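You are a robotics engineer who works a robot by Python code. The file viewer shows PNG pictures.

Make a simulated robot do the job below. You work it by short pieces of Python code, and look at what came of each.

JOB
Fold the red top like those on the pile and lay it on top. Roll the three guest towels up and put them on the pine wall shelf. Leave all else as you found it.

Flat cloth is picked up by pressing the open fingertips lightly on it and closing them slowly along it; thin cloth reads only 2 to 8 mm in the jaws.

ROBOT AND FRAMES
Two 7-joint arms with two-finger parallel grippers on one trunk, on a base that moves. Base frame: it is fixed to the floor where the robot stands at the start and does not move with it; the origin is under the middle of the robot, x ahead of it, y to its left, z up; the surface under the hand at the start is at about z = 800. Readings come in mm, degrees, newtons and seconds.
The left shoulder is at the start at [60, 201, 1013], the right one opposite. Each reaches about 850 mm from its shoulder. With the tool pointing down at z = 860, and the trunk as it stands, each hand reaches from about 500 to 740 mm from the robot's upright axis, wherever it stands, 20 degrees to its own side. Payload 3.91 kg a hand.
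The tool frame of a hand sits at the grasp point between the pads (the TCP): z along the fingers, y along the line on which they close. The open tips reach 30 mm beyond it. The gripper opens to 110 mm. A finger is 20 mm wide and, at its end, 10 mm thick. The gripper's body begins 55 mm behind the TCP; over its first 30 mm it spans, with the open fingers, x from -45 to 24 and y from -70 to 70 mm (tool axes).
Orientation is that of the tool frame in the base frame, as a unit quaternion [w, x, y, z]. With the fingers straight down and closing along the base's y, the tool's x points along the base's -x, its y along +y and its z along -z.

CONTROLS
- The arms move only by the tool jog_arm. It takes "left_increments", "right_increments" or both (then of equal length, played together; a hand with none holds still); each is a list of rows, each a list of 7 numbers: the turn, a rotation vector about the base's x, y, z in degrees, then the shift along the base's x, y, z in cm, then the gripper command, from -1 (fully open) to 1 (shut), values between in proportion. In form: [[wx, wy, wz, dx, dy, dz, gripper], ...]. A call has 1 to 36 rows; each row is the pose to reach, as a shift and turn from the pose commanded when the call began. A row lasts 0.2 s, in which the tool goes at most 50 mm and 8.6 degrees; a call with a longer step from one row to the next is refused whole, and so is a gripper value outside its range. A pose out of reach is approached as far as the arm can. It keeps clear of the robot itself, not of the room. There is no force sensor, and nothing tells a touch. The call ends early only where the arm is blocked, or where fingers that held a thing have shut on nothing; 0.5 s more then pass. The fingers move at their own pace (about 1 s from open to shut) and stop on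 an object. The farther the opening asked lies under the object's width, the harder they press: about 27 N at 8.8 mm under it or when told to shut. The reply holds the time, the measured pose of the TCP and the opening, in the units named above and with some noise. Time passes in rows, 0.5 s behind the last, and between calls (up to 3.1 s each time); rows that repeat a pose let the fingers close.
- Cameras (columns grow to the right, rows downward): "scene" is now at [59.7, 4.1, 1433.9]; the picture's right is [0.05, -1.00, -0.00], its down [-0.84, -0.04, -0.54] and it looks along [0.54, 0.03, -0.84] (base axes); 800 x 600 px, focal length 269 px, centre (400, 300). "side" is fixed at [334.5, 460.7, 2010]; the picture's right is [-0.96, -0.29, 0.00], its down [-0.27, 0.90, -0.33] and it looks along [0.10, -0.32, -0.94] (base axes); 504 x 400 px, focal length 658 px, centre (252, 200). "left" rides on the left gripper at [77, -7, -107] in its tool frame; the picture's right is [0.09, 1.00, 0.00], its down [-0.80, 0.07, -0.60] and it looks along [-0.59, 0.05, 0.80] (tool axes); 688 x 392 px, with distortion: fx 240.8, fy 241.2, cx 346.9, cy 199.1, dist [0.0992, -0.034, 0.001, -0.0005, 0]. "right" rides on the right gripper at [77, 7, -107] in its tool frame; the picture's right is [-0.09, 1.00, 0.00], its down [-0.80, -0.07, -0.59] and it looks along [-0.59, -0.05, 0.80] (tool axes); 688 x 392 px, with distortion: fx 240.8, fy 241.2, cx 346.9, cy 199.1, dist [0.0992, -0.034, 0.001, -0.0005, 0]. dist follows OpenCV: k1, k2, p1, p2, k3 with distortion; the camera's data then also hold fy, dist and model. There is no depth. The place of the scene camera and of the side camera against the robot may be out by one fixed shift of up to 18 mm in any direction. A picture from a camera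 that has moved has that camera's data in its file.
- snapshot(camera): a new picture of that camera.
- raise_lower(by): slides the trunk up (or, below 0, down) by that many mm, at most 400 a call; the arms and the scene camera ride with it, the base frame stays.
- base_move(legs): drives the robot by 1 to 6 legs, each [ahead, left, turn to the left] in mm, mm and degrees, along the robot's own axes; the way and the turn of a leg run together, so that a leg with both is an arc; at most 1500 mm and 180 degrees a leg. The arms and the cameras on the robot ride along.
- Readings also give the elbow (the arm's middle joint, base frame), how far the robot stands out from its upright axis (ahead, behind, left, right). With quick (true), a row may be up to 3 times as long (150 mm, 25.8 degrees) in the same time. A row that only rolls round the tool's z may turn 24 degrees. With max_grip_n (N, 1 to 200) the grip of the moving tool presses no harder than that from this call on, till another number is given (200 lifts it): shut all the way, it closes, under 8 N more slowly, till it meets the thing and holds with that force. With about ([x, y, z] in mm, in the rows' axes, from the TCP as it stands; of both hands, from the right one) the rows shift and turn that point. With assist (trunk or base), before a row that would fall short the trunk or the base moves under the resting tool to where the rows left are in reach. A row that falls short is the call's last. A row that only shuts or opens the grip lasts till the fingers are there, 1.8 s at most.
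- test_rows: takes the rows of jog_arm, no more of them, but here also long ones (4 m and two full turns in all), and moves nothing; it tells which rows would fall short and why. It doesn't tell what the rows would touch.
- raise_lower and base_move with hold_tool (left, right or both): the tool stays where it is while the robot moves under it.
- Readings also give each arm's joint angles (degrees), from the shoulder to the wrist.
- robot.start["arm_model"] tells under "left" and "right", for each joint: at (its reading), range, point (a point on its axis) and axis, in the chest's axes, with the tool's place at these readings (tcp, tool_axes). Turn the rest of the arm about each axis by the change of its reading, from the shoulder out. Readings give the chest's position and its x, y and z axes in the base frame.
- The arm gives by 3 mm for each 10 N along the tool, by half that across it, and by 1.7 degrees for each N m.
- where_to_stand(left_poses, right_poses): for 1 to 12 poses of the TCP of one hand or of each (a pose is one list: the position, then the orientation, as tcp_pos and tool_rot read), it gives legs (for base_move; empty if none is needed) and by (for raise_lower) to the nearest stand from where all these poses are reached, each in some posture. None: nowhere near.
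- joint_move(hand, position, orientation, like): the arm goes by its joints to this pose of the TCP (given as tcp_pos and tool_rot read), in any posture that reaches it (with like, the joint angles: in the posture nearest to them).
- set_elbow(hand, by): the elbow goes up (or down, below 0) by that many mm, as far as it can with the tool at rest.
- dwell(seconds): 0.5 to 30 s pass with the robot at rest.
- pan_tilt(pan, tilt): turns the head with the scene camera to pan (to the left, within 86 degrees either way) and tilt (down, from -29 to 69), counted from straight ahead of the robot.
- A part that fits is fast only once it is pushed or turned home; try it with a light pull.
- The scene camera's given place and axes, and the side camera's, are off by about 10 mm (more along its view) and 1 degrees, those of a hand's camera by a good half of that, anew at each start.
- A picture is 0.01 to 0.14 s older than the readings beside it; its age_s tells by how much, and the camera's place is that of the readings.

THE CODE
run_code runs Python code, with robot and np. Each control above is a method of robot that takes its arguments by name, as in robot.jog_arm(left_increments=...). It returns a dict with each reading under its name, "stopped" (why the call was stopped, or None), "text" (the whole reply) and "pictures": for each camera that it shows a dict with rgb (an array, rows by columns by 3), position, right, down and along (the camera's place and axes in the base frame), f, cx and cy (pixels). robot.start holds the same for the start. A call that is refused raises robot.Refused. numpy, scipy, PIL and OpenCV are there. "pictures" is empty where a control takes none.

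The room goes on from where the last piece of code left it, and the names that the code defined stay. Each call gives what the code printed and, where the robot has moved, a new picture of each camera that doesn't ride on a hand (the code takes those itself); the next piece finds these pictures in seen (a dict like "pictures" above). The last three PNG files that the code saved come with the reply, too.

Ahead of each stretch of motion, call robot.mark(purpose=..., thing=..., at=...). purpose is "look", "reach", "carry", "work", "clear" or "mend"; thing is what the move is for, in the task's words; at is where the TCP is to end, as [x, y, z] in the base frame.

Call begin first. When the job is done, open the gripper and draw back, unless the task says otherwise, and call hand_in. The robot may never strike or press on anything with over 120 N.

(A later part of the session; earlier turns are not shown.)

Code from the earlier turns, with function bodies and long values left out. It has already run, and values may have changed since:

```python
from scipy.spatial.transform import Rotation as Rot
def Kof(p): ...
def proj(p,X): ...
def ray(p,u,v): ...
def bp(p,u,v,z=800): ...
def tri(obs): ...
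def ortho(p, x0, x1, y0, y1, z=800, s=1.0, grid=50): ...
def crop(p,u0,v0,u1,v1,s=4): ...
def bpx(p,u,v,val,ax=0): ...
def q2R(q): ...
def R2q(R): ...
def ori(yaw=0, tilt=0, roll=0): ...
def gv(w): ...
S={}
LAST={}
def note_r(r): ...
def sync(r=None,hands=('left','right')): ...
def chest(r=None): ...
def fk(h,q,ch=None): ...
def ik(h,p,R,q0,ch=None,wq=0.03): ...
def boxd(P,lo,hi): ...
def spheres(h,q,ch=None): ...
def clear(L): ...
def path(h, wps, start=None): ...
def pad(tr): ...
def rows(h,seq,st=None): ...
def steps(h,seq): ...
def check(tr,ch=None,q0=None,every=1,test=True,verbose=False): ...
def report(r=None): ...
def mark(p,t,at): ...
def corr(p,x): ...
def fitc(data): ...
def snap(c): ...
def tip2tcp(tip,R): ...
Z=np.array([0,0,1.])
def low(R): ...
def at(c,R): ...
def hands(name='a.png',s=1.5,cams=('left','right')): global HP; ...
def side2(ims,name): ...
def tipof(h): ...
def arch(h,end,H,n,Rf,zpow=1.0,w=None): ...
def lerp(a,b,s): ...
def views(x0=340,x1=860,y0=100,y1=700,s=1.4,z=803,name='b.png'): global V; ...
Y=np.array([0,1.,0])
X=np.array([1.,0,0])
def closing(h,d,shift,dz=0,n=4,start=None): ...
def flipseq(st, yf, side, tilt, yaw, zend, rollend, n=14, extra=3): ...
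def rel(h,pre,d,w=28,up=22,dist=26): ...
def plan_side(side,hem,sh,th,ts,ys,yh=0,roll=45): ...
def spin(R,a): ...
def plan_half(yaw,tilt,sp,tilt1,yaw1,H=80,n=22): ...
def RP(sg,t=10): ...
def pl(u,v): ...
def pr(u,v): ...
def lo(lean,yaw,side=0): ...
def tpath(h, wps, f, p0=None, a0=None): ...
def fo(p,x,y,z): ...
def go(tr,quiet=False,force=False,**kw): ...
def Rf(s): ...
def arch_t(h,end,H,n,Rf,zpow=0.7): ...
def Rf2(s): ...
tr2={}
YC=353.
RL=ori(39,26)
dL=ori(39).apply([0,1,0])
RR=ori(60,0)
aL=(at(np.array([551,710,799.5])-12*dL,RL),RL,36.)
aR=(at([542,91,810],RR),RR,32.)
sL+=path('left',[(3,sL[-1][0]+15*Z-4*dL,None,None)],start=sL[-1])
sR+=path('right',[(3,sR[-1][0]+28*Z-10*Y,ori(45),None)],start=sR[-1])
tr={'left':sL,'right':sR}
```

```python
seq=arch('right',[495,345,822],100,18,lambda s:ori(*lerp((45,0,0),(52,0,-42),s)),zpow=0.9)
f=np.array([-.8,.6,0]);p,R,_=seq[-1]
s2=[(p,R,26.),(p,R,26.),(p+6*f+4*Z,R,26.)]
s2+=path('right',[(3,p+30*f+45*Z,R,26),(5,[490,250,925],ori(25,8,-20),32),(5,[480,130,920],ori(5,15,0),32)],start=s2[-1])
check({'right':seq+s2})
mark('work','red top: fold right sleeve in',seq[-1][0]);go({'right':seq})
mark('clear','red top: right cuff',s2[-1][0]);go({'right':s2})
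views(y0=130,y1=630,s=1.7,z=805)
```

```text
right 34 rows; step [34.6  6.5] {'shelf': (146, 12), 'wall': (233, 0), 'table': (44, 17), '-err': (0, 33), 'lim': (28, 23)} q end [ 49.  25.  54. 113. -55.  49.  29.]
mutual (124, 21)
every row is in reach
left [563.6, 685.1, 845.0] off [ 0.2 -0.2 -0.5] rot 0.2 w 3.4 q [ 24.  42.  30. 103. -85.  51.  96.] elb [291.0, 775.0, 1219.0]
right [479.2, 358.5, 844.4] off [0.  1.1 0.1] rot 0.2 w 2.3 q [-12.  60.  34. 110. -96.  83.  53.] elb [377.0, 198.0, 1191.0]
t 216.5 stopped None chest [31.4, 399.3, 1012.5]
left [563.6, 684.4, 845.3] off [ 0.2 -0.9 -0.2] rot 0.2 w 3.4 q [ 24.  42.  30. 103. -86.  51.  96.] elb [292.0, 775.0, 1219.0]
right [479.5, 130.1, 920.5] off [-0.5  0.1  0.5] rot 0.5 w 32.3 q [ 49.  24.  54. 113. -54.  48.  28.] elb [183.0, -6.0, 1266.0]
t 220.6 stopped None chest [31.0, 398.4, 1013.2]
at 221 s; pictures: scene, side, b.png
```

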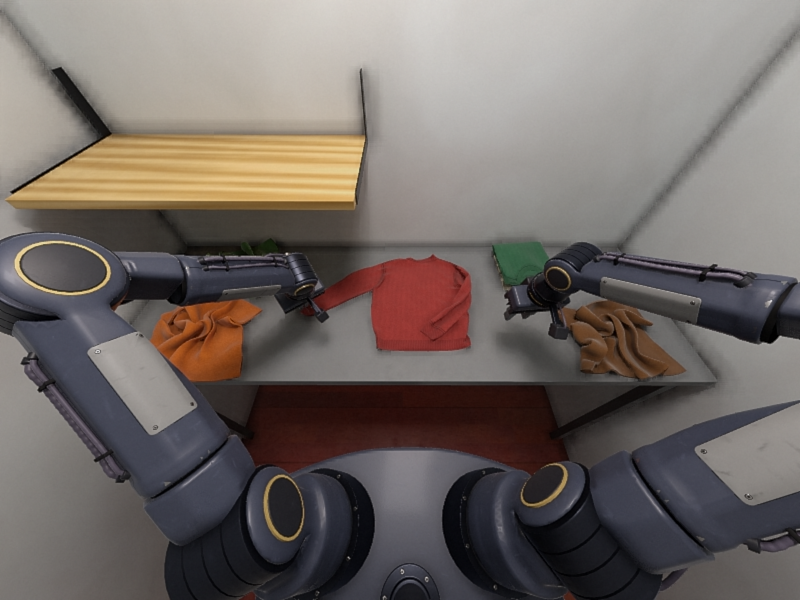

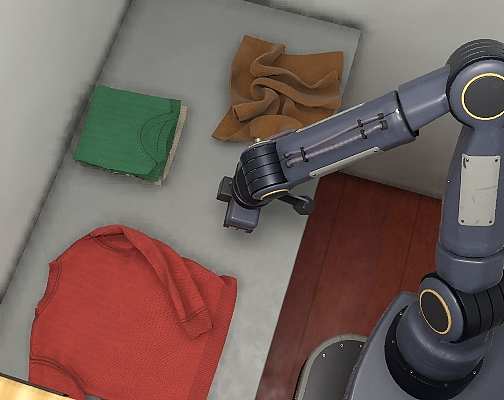

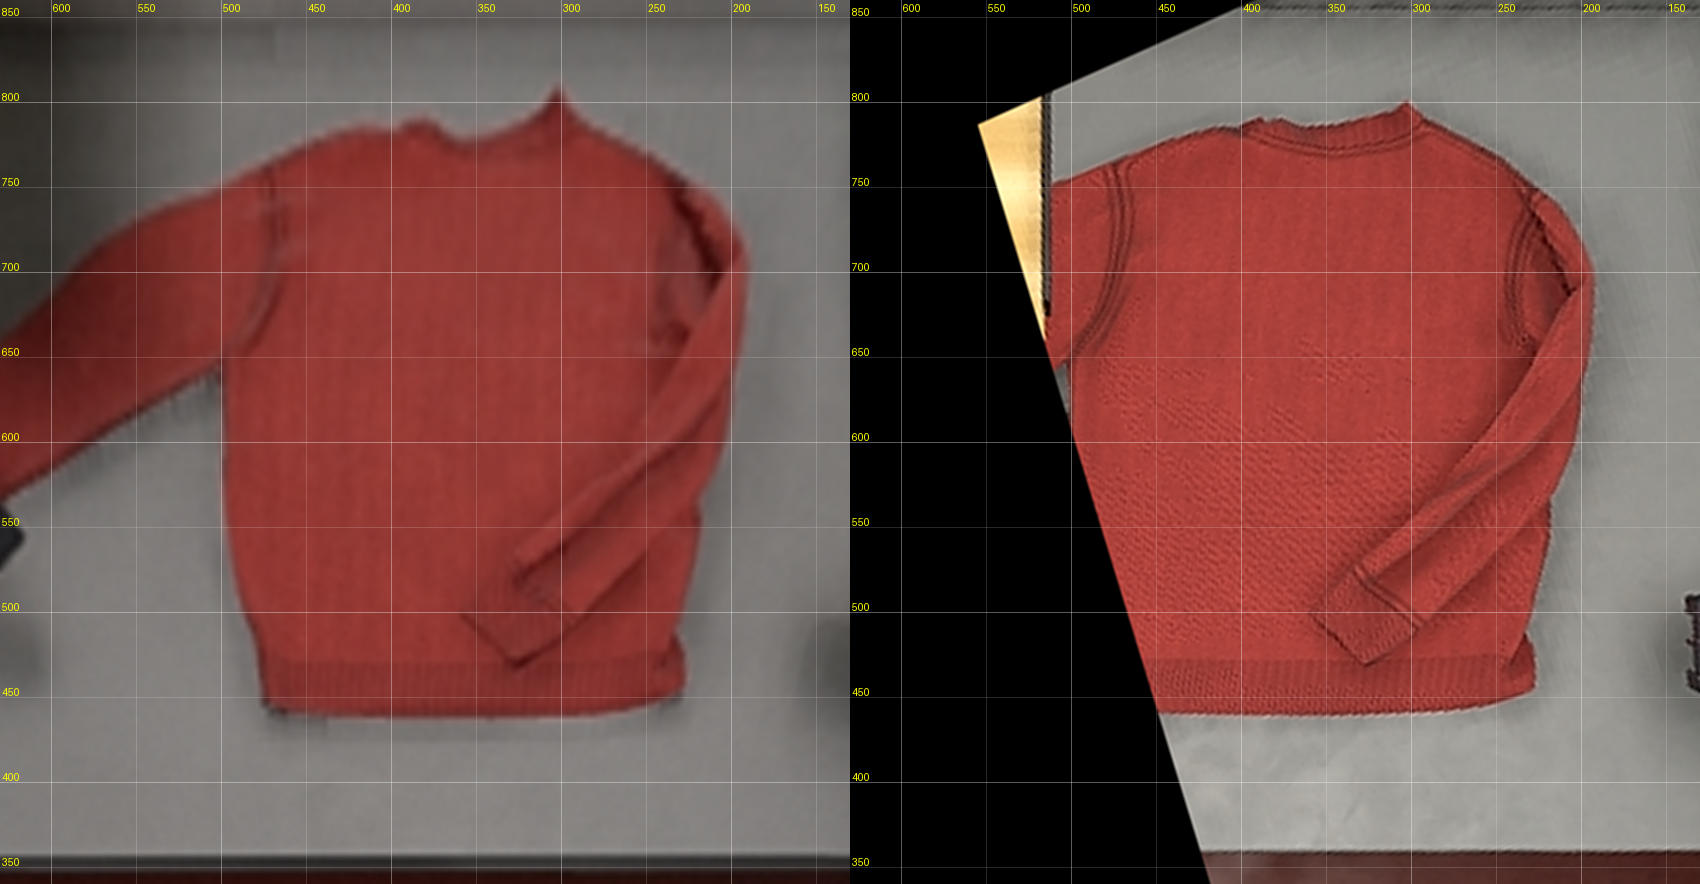

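```python
YC=351.
sl=arch('left',[526,372,824],88,20,lambda s:ori(*lerp((39,26,0),(-52,0,42),s)))
hem0=np.array([466,468,0.]);sh0=np.array([695,502,0.])
th,ts,ys,yh=27,33,6,-5
hh,hs,a,b,ca,cb,fa,fb=plan_side(1,hem0,sh0,th,ts,ys,yh,45)
f=np.array([-.8,-.6,0]);p,R,_=sl[-1]
s2=[(p,R,26.),(p,R,26.),(p+6*f+4*Z,R,26.)]
s2+=path('left',[(3,p+30*f+45*Z,R,26),(5,[460,440,895],ori(-25,12,20),30),(5,a[0]+32*Z,a[1],30)],start=s2[-1])
sR=[S['right']]*9+path('right',[(8,[630,330,885],ori(5,29),38),(7,b[0]+35*Z,b[1],38)])
q=check({'left':sl},test=False);q=check({'left':s2,'right':sR},q0=q,test=False)
tr2={'left':path('left',[(2,a[0]+7*Z,a[1],30),(2,a[0],a[1],30)],start=s2[-1])+ca+fa,
    'right':path('right',[(2,b[0]+10*Z,b[1],38),(2,b[0],b[1],38)],start=sR[-1])+cb+fb}
check(tr2,q0=q,test=False);
```

```text
left 20 rows; step [29.2  6.1] {'shelf': (16, 6), 'wall': (238, 0), 'table': (46, 19), '-err': (0, 19), 'lim': (30, 15)} q end [-22.  68.  31.  92. -92.  84.  45.]
mutual (39, 19)
left 24 rows; step [329.9  91.9] {'shelf': (123, 0), 'wall': (309, 0), 'table': (46, 0), '-err': (0, 23), 'lim': (27, 5)} q end [ 10.  44.  43. 124. -97.  51.  95.]
right 24 rows; step [35.2  1.8] {'shelf': (43, 23), 'wall': (154, 23), 'table': (90, 23), '-err': (0, 23), 'lim': (39, 0)} q end [-13.  75.  37.  59. -87.  56.  64.]
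mutual (38, 3)
left 25 rows; step [240.3  44. ] {'shelf': (126, 24), 'wall': (372, 0), 'table': (27, 24), '-err': (0, 24), 'lim': (21, 24)} q end [-25.  70.  29.  97. -86.  94.  84.]
right 25 rows; step [430.  18.] {'shelf': (55, 0), 'wall': (154, 24), 'table': (21, 24), '-err': (0, 24), 'lim': (40, 2)} q end [ 32.  75.  56.  83. -76.  18.  49.]
mutual (61, 17)
at 221 s; pictures: none, as the robot has not moved
```

```python
sl=arch('left',[526,372,824],85,20,lambda s:Rot.from_euler('y',-16*np.sin(np.pi*min(1,s*1.15)),degrees=True)*ori(*lerp((39,26,0),(-52,0,42),s)))
q=check({'left':sl},test=False)
mark('work','red top: fold left sleeve in',sl[-1][0]);go({'left':sl},quiet=True)
mark('reach','red top: left side',sR[-1][0]);go({'left':s2,'right':sR})
hands();views(y0=130,y1=630,s=1.6,z=805)
side2([ortho(HP['left'],420,600,380,560,z=803,s=3,grid=20),ortho(HP['right'],600,800,380,560,z=808,s=3,grid=20)],'c.png')
```

```text
left 20 rows; step [29.1  6.5] {'shelf': (66, 3), 'wall': (241, 0), 'table': (46, 19), '-err': (0, 19), 'lim': (31, 16)} q end [-23.  68.  31.  92. -91.  83.  45.]
mutual (39, 19)
left [459.5, 468.8, 861.5] off [-0.   0.2  0.1] rot 0.3 w 29.3 q [  9.  43.  41. 124. -96.  50.  95.] elb [313.0, 719.0, 1235.0]
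right [685.2, 501.5, 863.3] off [-0.2  0.5 -0.2] rot 0.5 w 38.4 q [-13.  75.  37.  60. -86.  56.  64.] elb [407.0, 240.0, 1123.0]
t 231.9 stopped None chest [31.6, 399.2, 1012.7]
at 232 s; pictures: scene, side, a.png, b.png, c.png
```

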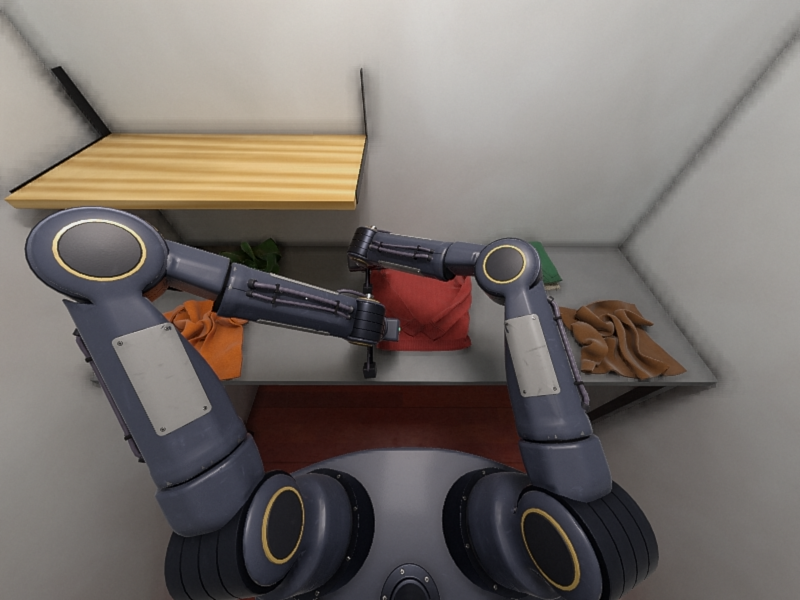

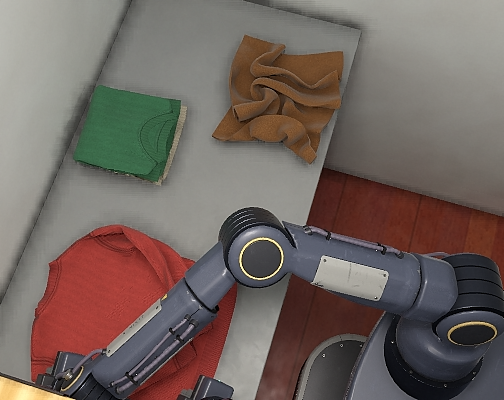

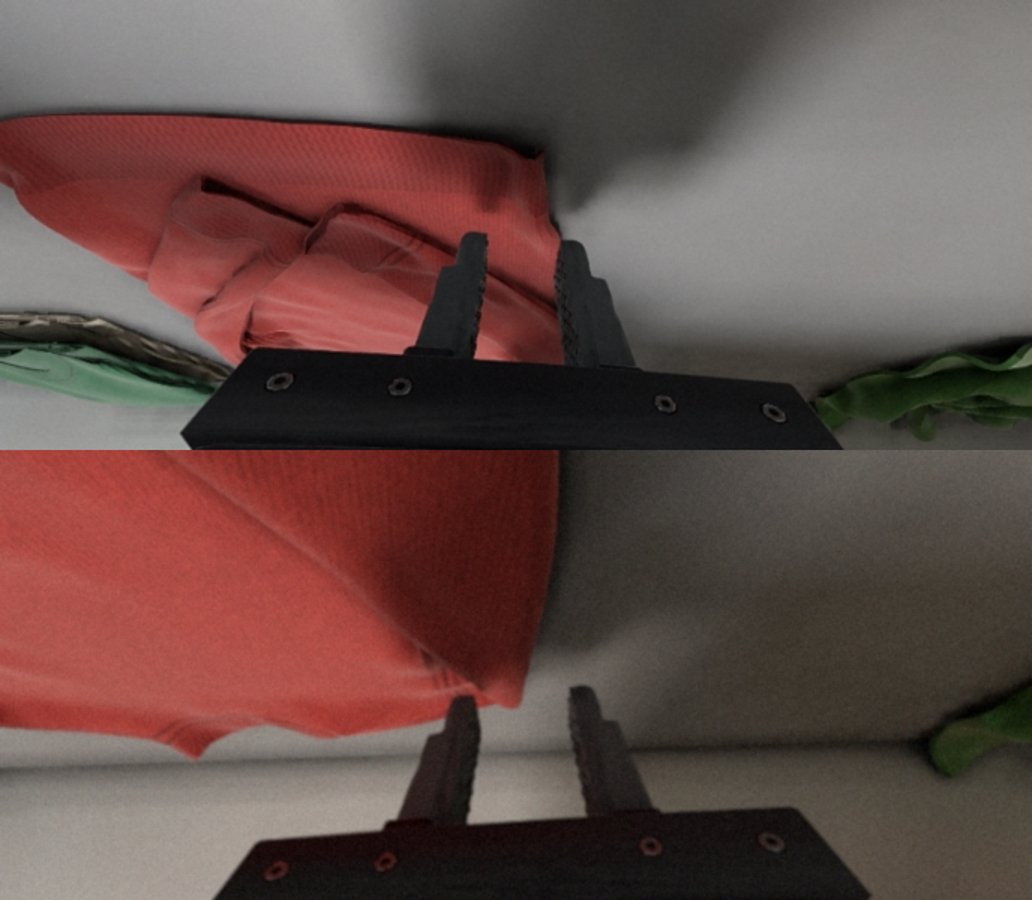

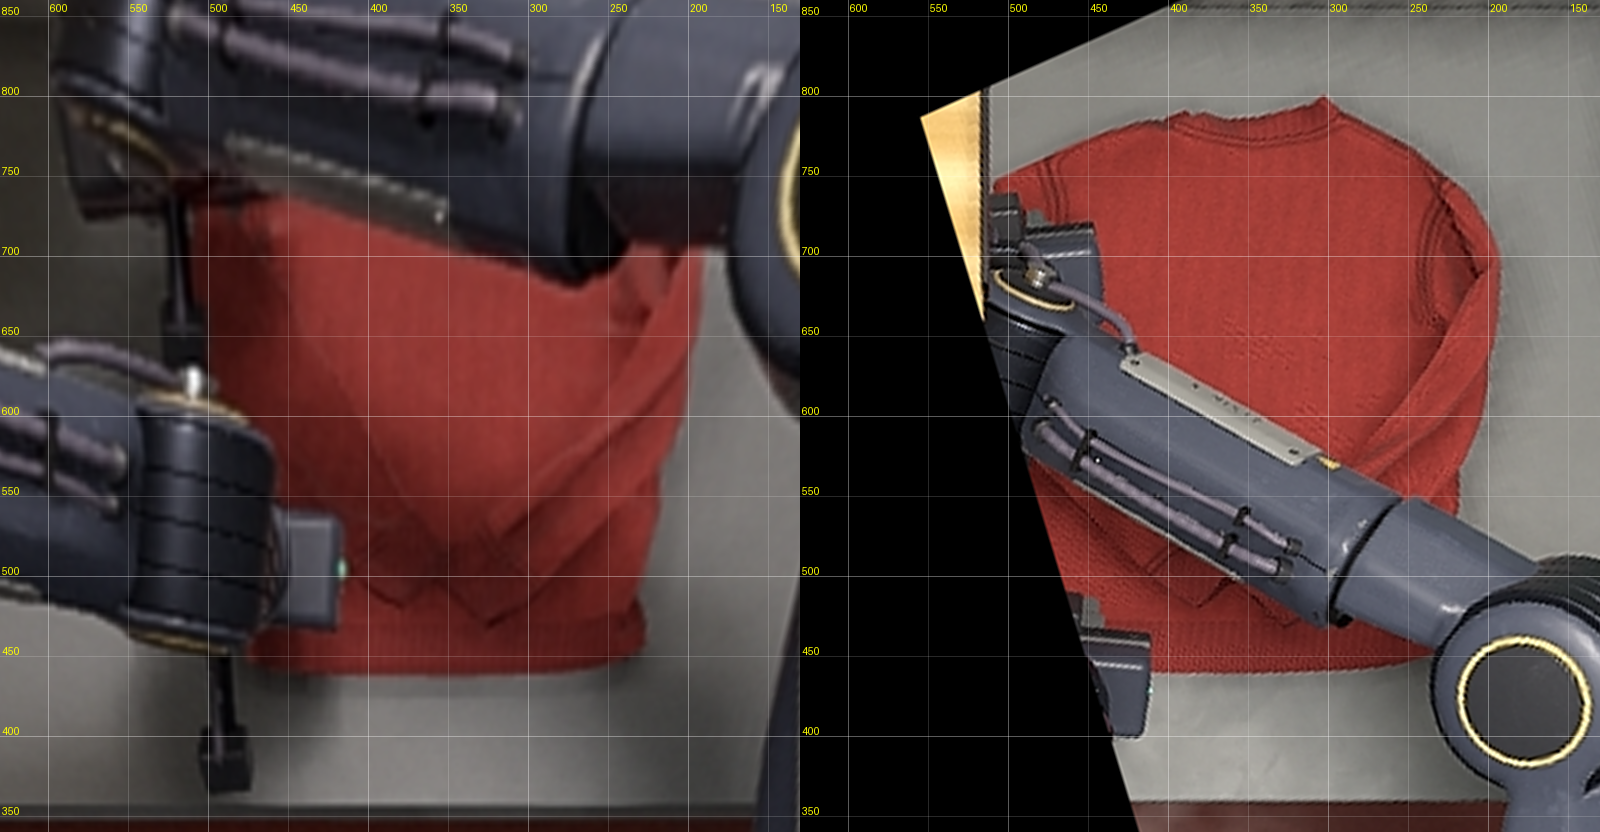

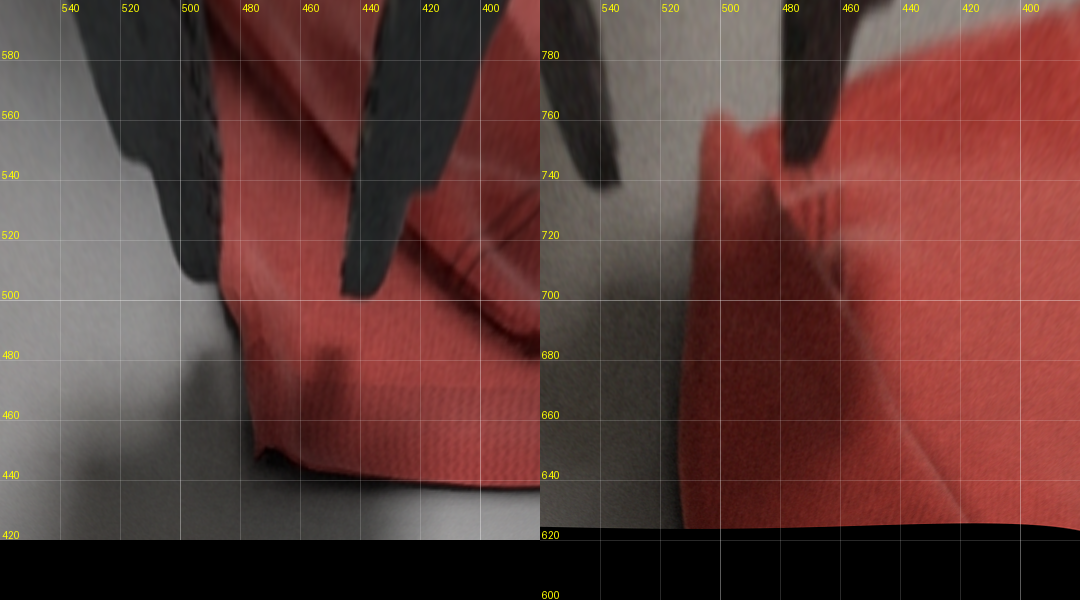

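```python
def plan_side(side,hem,sh,th,ts,ys,yh=0,roll=45,eh=5,es=-5):
    hh,hs=('left','right') if side>0 else ('right','left')
    RH=ori(yh,th);RS=ori(ys,ts)
    a=(at(hem+799.5*Z,RH),RH,27.);b=(at(sh+799.5*Z,RS),RS,38.)
    ca=closing(hh,-side*Y,7,0.5,start=a);cb=closing(hs,-side*Y,14,0.5,start=b)
    yf=YC+side*84
    return hh,hs,a,b,ca,cb,flipseq(ca[-1],yf,side,th,yh,816,roll,extra=eh),flipseq(cb[-1],yf,side,ts,ys,820,roll,extra=es)
hh,hs,a,b,ca,cb,fa,fb=plan_side(1,np.array([464,470,0.]),np.array([698,498,0.]),th,ts,ys,yh,45,eh=8,es=-3)
tr2={'left':path('left',[(2,a[0]+8*Z,a[1],27),(2,a[0],a[1],27)])+ca+fa,
    'right':path('right',[(2,b[0]+10*Z,b[1],38),(2,b[0],b[1],38)])+cb+fb}
check(tr2,test=False)
mark('work','red top: pinch left side',b[0])
go({h:tr2[h][:11] for h in tr2})
if min(LAST['left_width'],LAST['right_width'])>1.5:
    mark('work','red top: fold left side in',fb[-1][0])
    go({'left':fa,'right':fb})
hands();views(y0=150,y1=550,s=1.6)
```

```text
left 25 rows; step [14.3  3.9] {'shelf': (130, 24), 'wall': (374, 0), 'table': (27, 24), '-err': (0, 24), 'lim': (22, 24)} q end [-26.  70.  28.  97. -84.  93.  84.]
right 25 rows; step [15.7  3.9] {'shelf': (56, 0), 'wall': (151, 24), 'table': (21, 24), '-err': (0, 24), 'lim': (40, 3)} q end [ 31.  75.  56.  82. -76.  18.  50.]
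mutual (66, 15)
left [457.4, 463.9, 832.5] off [-0.1  0.3  2.1] rot 0.4 w 4.2 q [   8.   48.   39.  124. -103.   51.  101.] elb [337.0, 711.0, 1212.0]
right [688.4, 485.5, 833.4] off [-0.   2.5  3.9] rot 0.2 w 4.6 q [-11.  76.  34.  62. -88.  52.  66.] elb [411.0, 230.0, 1113.0]
t 234.2 stopped None chest [30.8, 399.3, 1012.0]
left [457.0, 393.7, 838.0] off [-0.5 -0.2  0.1] rot 0.4 w 3.4 q [-27.  69.  28.  97. -84.  93.  84.] elb [371.0, 511.0, 1174.0]
right [688.2, 362.2, 839.5] off [-0.2  0.8 -0.7] rot 0.3 w 4.6 q [ 30.  74.  55.  82. -76.  17.  50.] elb [372.0, 14.0, 1044.0]
t 238.2 stopped None chest [31.6, 397.7, 1011.8]
at 239 s; pictures: scene, side, a.png, b.png
```

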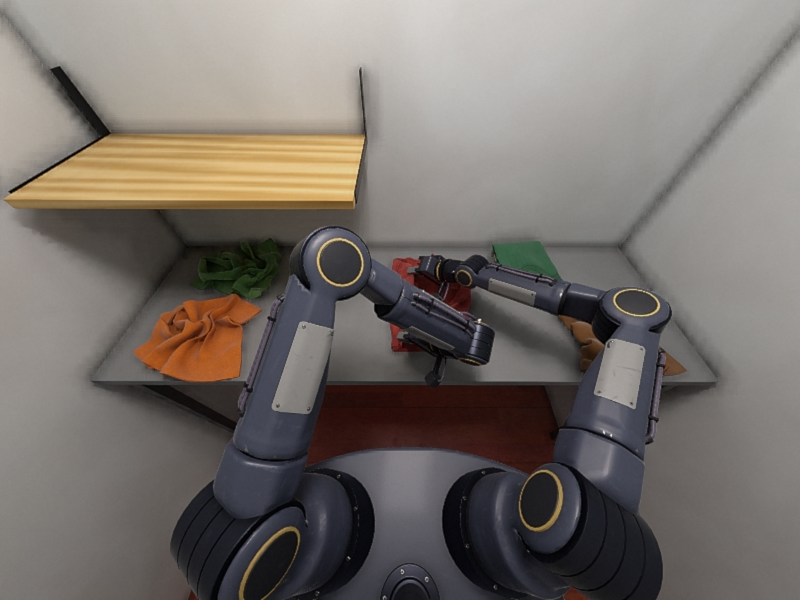

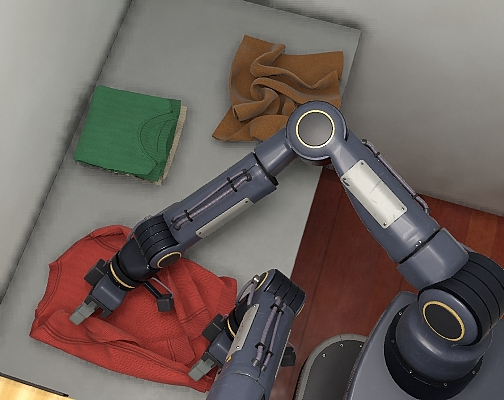

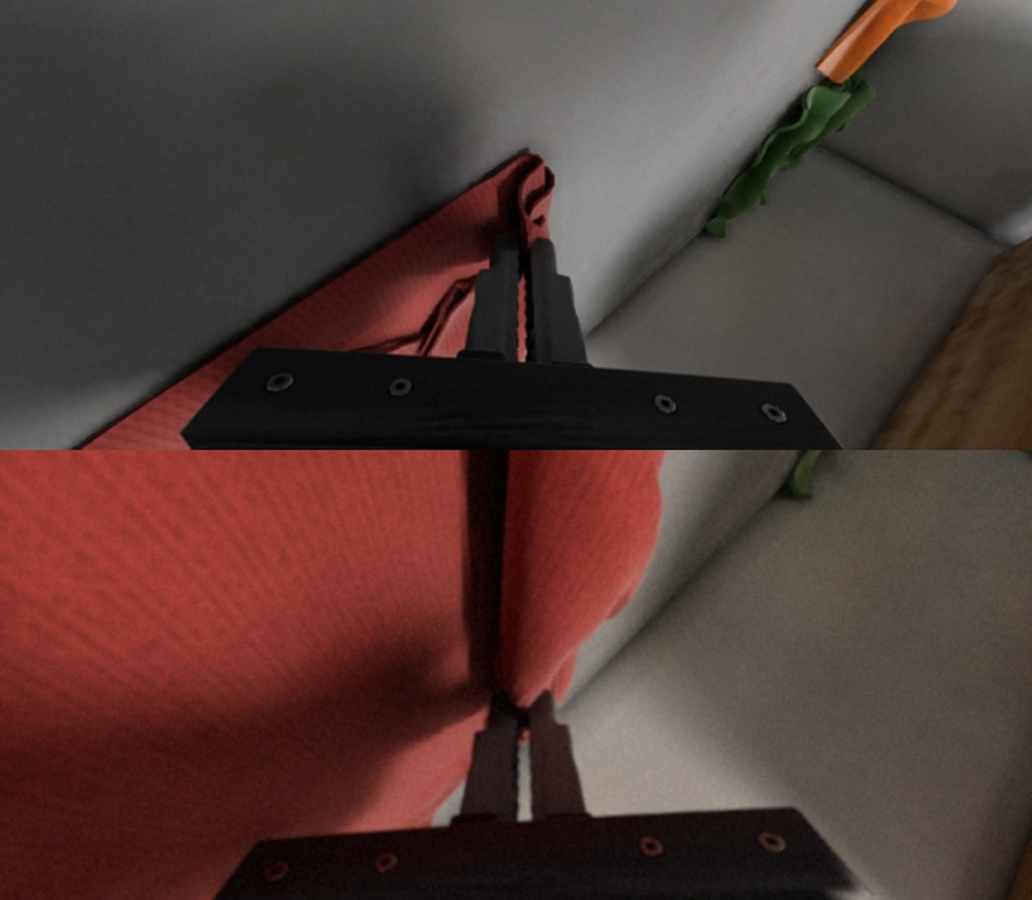

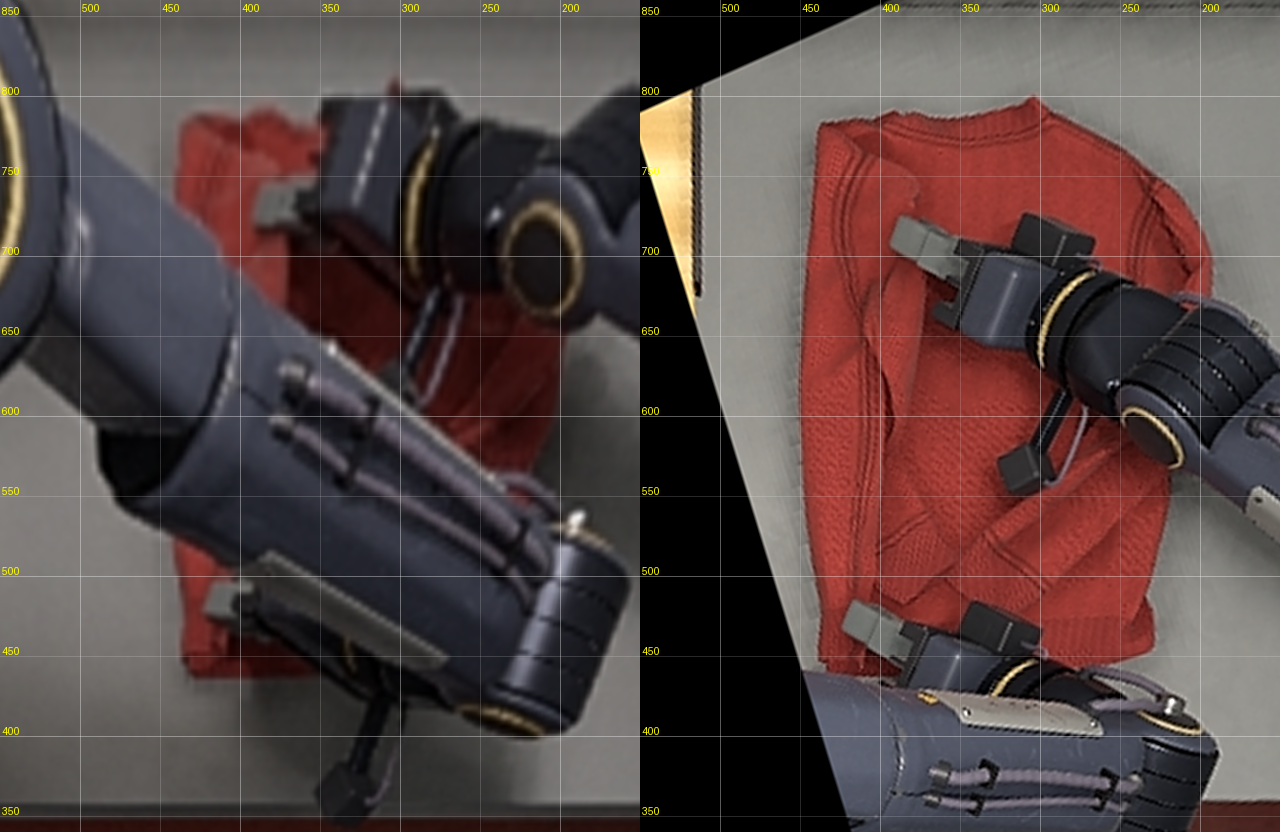

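```python
mark('work','red top: fold left side in',S['right'][0]-14*Y)
go({'left':rel('left',-10*Y,-Y,dist=20,up=26),'right':rel('right',-15*Y,-Y,dist=20,up=26)})
hem1=np.array([472,234,0.]);sh1=np.array([690,207,0.])
th,ts,ys,yh=27,37,-10,5
hh,hs,a,b,ca,cb,fa,fb=plan_side(-1,hem1,sh1,th,ts,ys,yh,eh=8,es=-8)
tr={'right':path('right',[(7,[590,185,890],ori(5,27,20),30),(7,[475,150,885],ori(5,25,0),30),(8,a[0]+32*Z,a[1],27)]),
    'left':path('left',[(6,[500,410,900],ori(-5,28,20),38),(8,[625,330,890],ori(-8,32,0),38),(8,b[0]+40*Z,b[1],38)])}
tr2={'right':path('right',[(2,a[0]+7*Z,a[1],27),(2,a[0],a[1],27)],start=tr['right'][-1])+ca+fa,
    'left':path('left',[(2,b[0]+10*Z,b[1],38),(2,b[0],b[1],38)],start=tr['left'][-1])+cb+fb}
q=check(tr);check(tr2,q0=q,test=False)
views(y0=150,y1=550,s=1.6)
```

```text
left [457.3, 363.5, 863.8] off [-0.2 -0.4 -0.1] rot 0.4 w 28.5 q [-30.  69.  29.  92. -81.  96.  81.] elb [361.0, 494.0, 1182.0]
right [687.8, 326.7, 865.2] off [-0.6  0.3 -1. ] rot 0.2 w 28.5 q [ 36.  73.  62.  83. -72.  23.  43.] elb [353.0, -13.0, 1040.0]
t 241.0 stopped None chest [31.6, 397.4, 1013.6]
right 22 rows; step [30.7  3.8] {'shelf': (245, 0), 'wall': (163, 0), 'table': (58, 0), '-err': (0, 21), 'lim': (24, 21)} q end [  39.   41.   57.  128. -100.   50.   80.]
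left 22 rows; step [22.4  4.2] {'shelf': (57, 14), 'wall': (162, 21), 'table': (68, 0), '-err': (0, 21), 'lim': (23, 0)} q end [-23.  83.  39.  47. -90.  56.  62.]
mutual (48, 19)
every row is in reach
right 25 rows; step [242.3  46. ] {'shelf': (197, 21), 'wall': (300, 3), 'table': (27, 24), '-err': (0, 24), 'lim': (18, 24)} q end [ -6.  65.  36. 111. -97.  97.  86.]
left 25 rows; step [270.2  47.6] {'shelf': (49, 17), 'wall': (162, 0), 'table': (15, 24), '-err': (0, 24), 'lim': (32, 3)} q end [  19.   79.   52.   82. -123.   15.   97.]
mutual (50, 17)
at 241 s; pictures: scene, side, b.png
```

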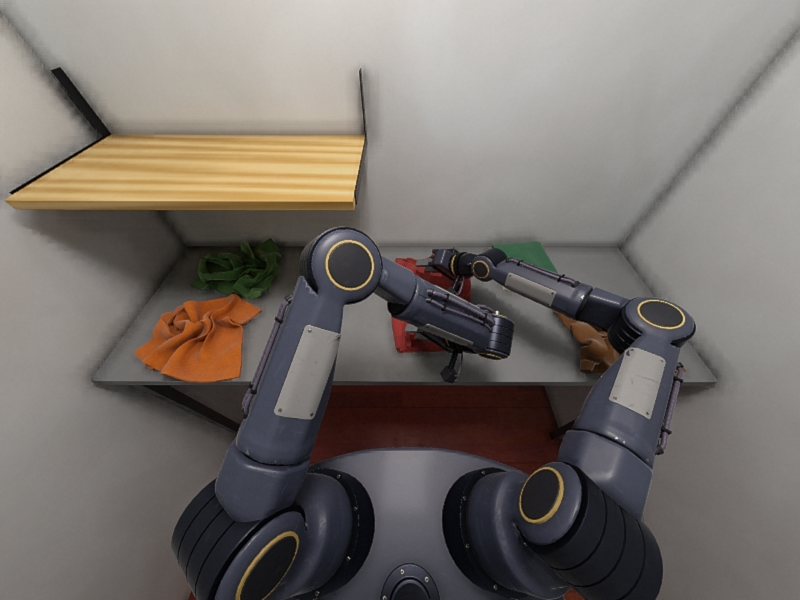

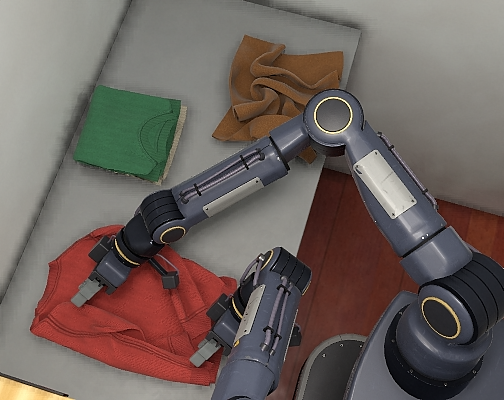

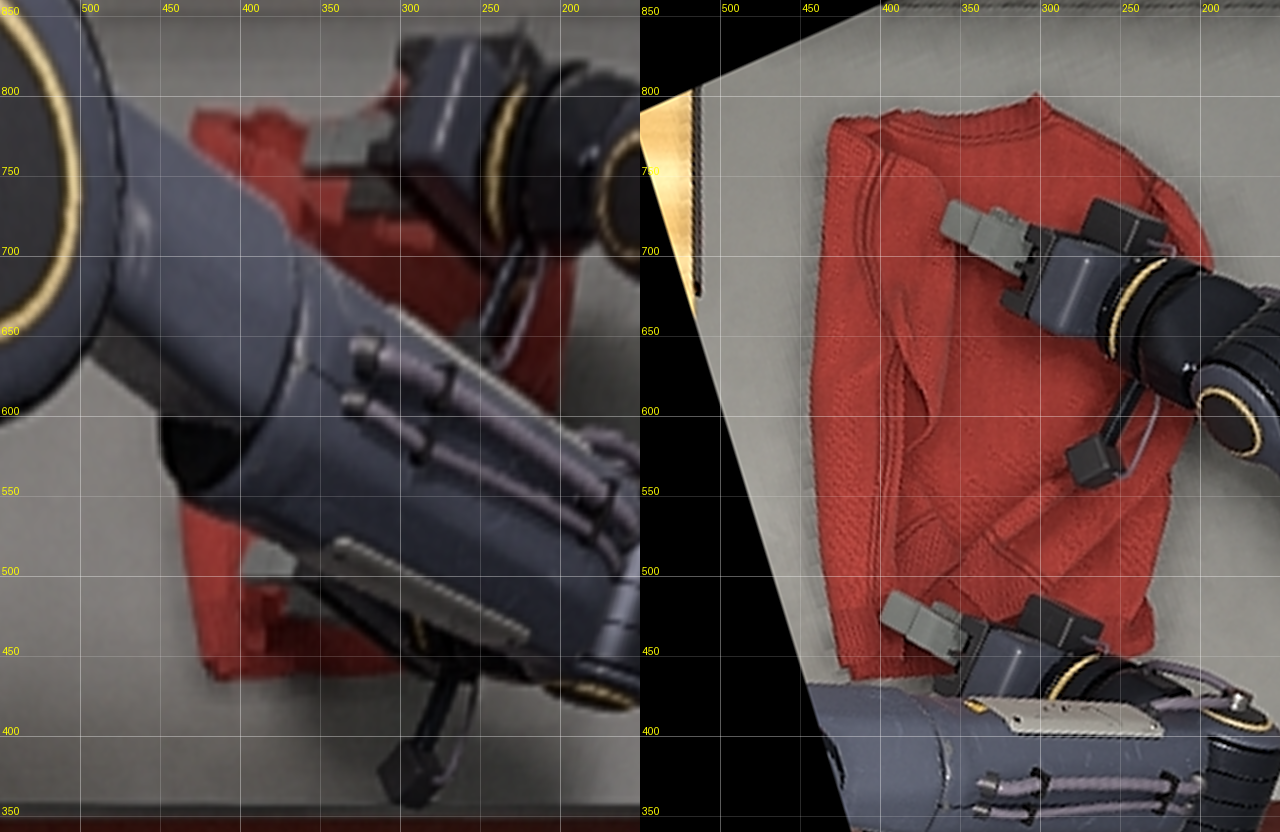

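```python
mark('reach','red top: right side',tr['left'][-1][0])
go(tr);hands()
side2([ortho(HP['right'],420,600,170,450,z=803,s=3,grid=20),ortho(HP['left'],600,820,160,450,z=810,s=3,grid=20)],'c.png')
```

```text
left [678.3, 208.4, 868.2] off [-0.2 -0.6 -0.1] rot 0.3 w 36.5 q [-23.  83.  39.  47. -89.  56.  62.] elb [396.0, 492.0, 1099.0]
right [465.2, 234.3, 861.4] off [-0.3  0.9 -0.5] rot 0.3 w 28.5 q [ 38.  40.  56. 128. -99.  50.  80.] elb [264.0, -16.0, 1209.0]
t 246.0 stopped None chest [31.4, 397.4, 1012.6]
at 246 s; pictures: scene, side, a.png, c.png
```

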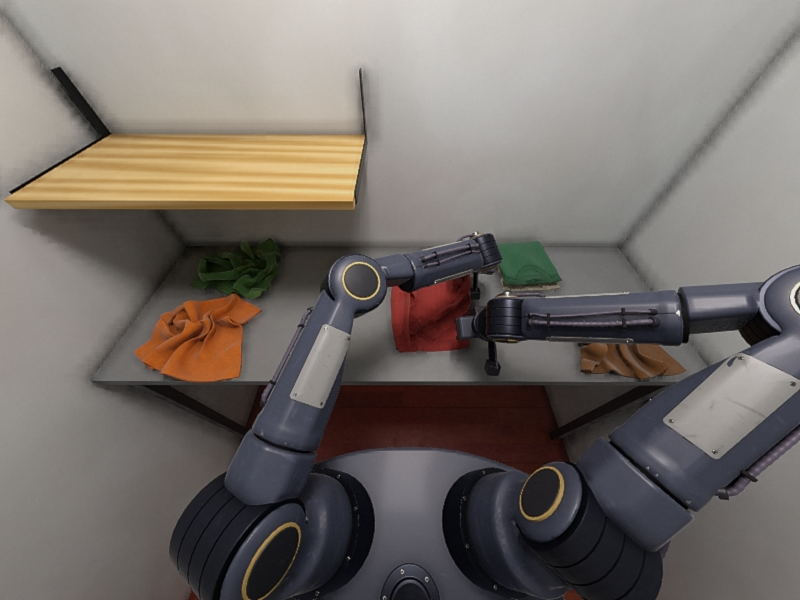

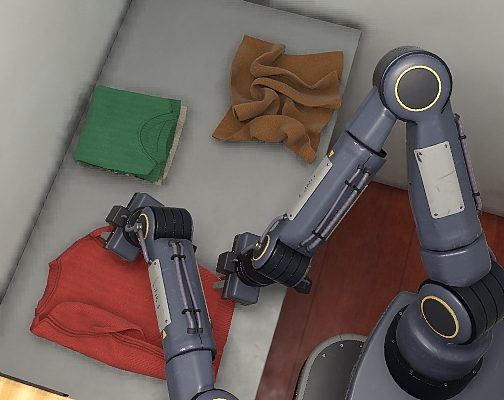

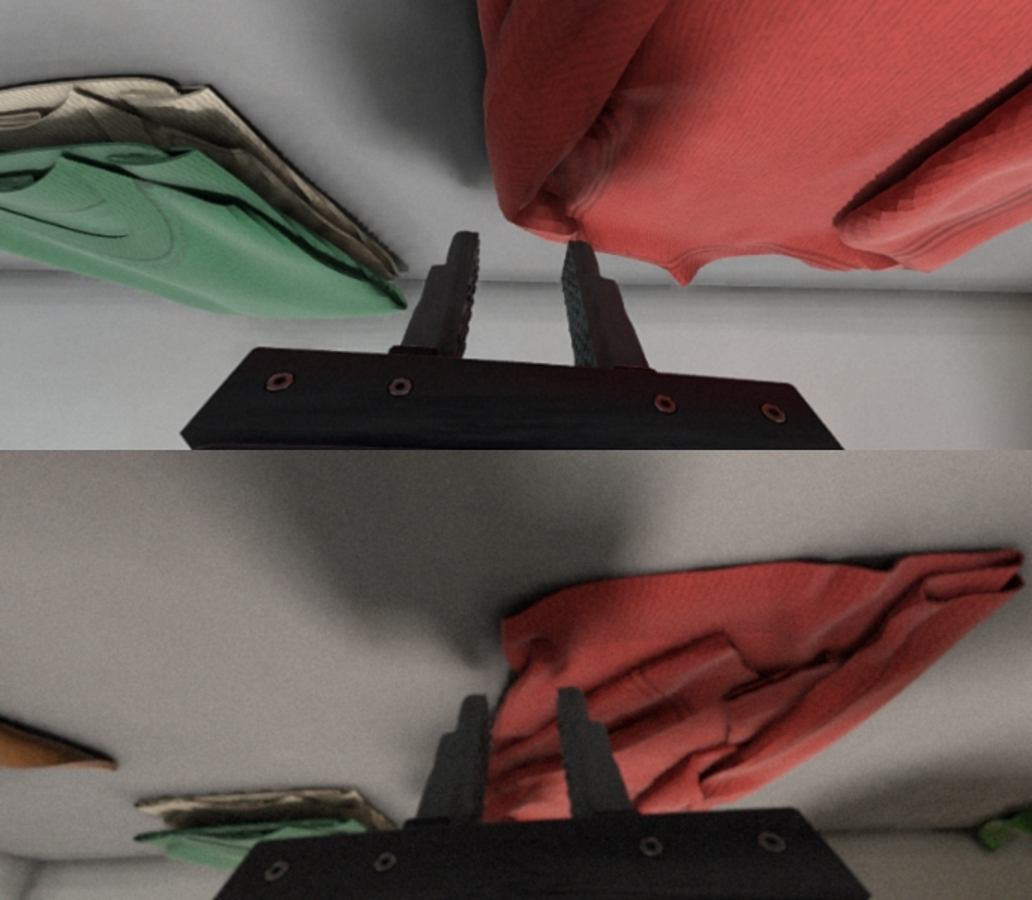

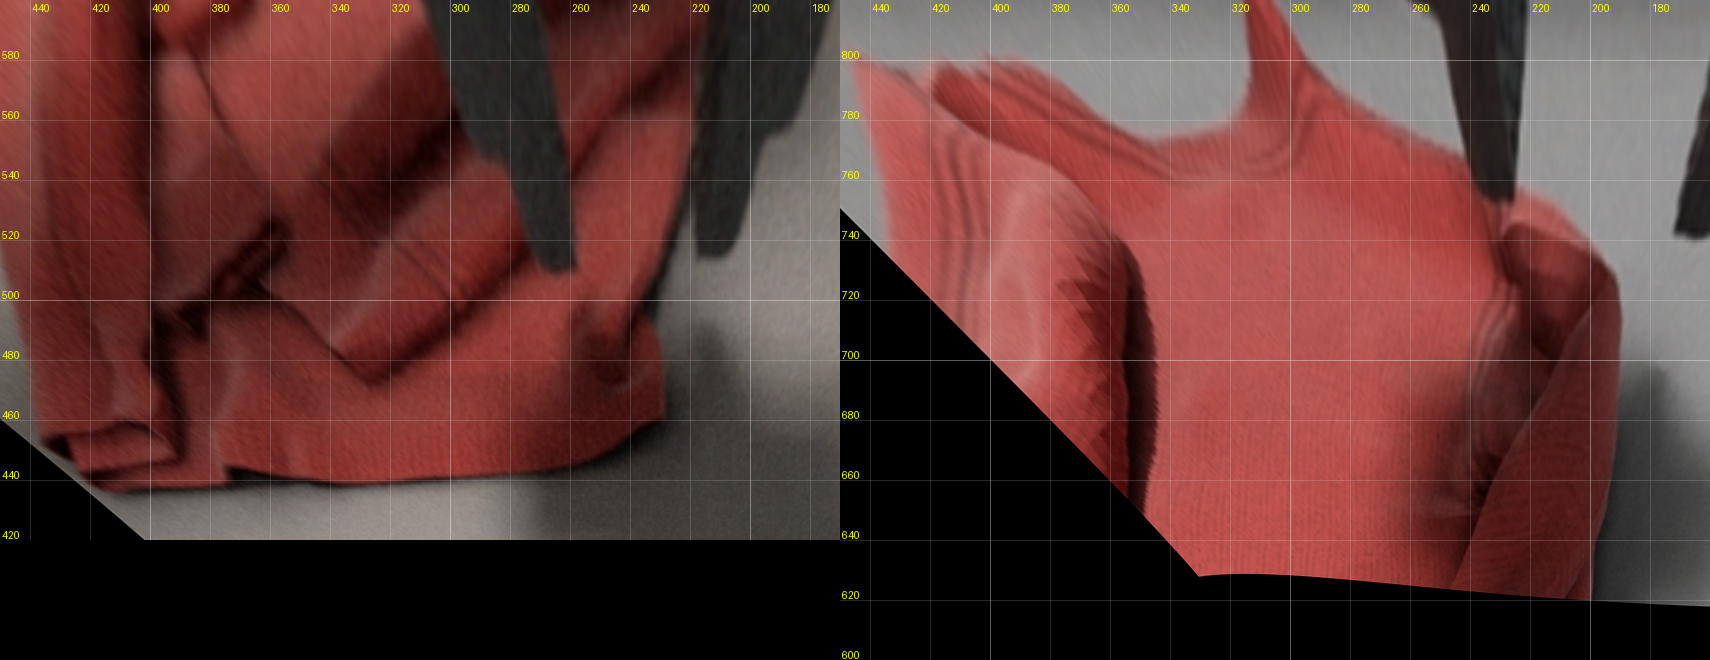

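```python
hh,hs,a,b,ca,cb,fa,fb=plan_side(-1,np.array([472,235,0.]),np.array([684,205,0.]),th,ts,ys,yh,eh=8,es=-6)
tr2={'right':path('right',[(2,a[0]+8*Z,a[1],27),(2,a[0],a[1],27)])+ca+fa,
    'left':path('left',[(2,b[0]+12*Z,b[1],38),(2,b[0],b[1],38)])+cb+fb}
check(tr2,test=False)
mark('work','red top: pinch right side',b[0])
go({h:tr2[h][:11] for h in tr2})
if min(LAST['left_width'],LAST['right_width'])>1.5:
    mark('work','red top: fold right side in',fb[-1][0])
    go({'right':fa,'left':fb})
hands();views(y0=150,y1=550,s=1.6)
```

```text
right 25 rows; step [14.5  3.9] {'shelf': (197, 20), 'wall': (303, 2), 'table': (27, 24), '-err': (0, 24), 'lim': (18, 24)} q end [ -6.  65.  36. 111. -97.  97.  85.]
left 25 rows; step [17.   3.9] {'shelf': (51, 17), 'wall': (166, 0), 'table': (15, 24), '-err': (0, 24), 'lim': (32, 3)} q end [  20.   79.   53.   84. -126.   16.  100.]
mutual (43, 15)
left [672.4, 219.3, 831.3] off [-0.1 -1.7  2.5] rot 0.2 w 4.6 q [-21.  84.  37.  52. -94.  53.  67.] elb [403.0, 502.0, 1087.0]
right [464.7, 241.7, 833.0] off [-0.8  0.3  2.6] rot 0.1 w 4.6 q [  36.   46.   52.  129. -108.   51.   86.] elb [289.0, -15.0, 1184.0]
t 248.3 stopped None chest [30.8, 397.3, 1013.0]
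left [672.7, 342.1, 838.9] off [ 0.2 -0.7 -0. ] rot 0.4 w 4.6 q [  19.   78.   52.   84. -125.   16.  100.] elb [400.0, 728.0, 1041.0]
right [465.0, 306.1, 837.0] off [-0.5  1.  -0.9] rot 0.5 w 3.0 q [ -7.  64.  35. 112. -96.  96.  86.] elb [392.0, 182.0, 1164.0]
t 252.3 stopped None chest [31.7, 398.8, 1012.4]
at 253 s; pictures: scene, side, a.png, b.png
```

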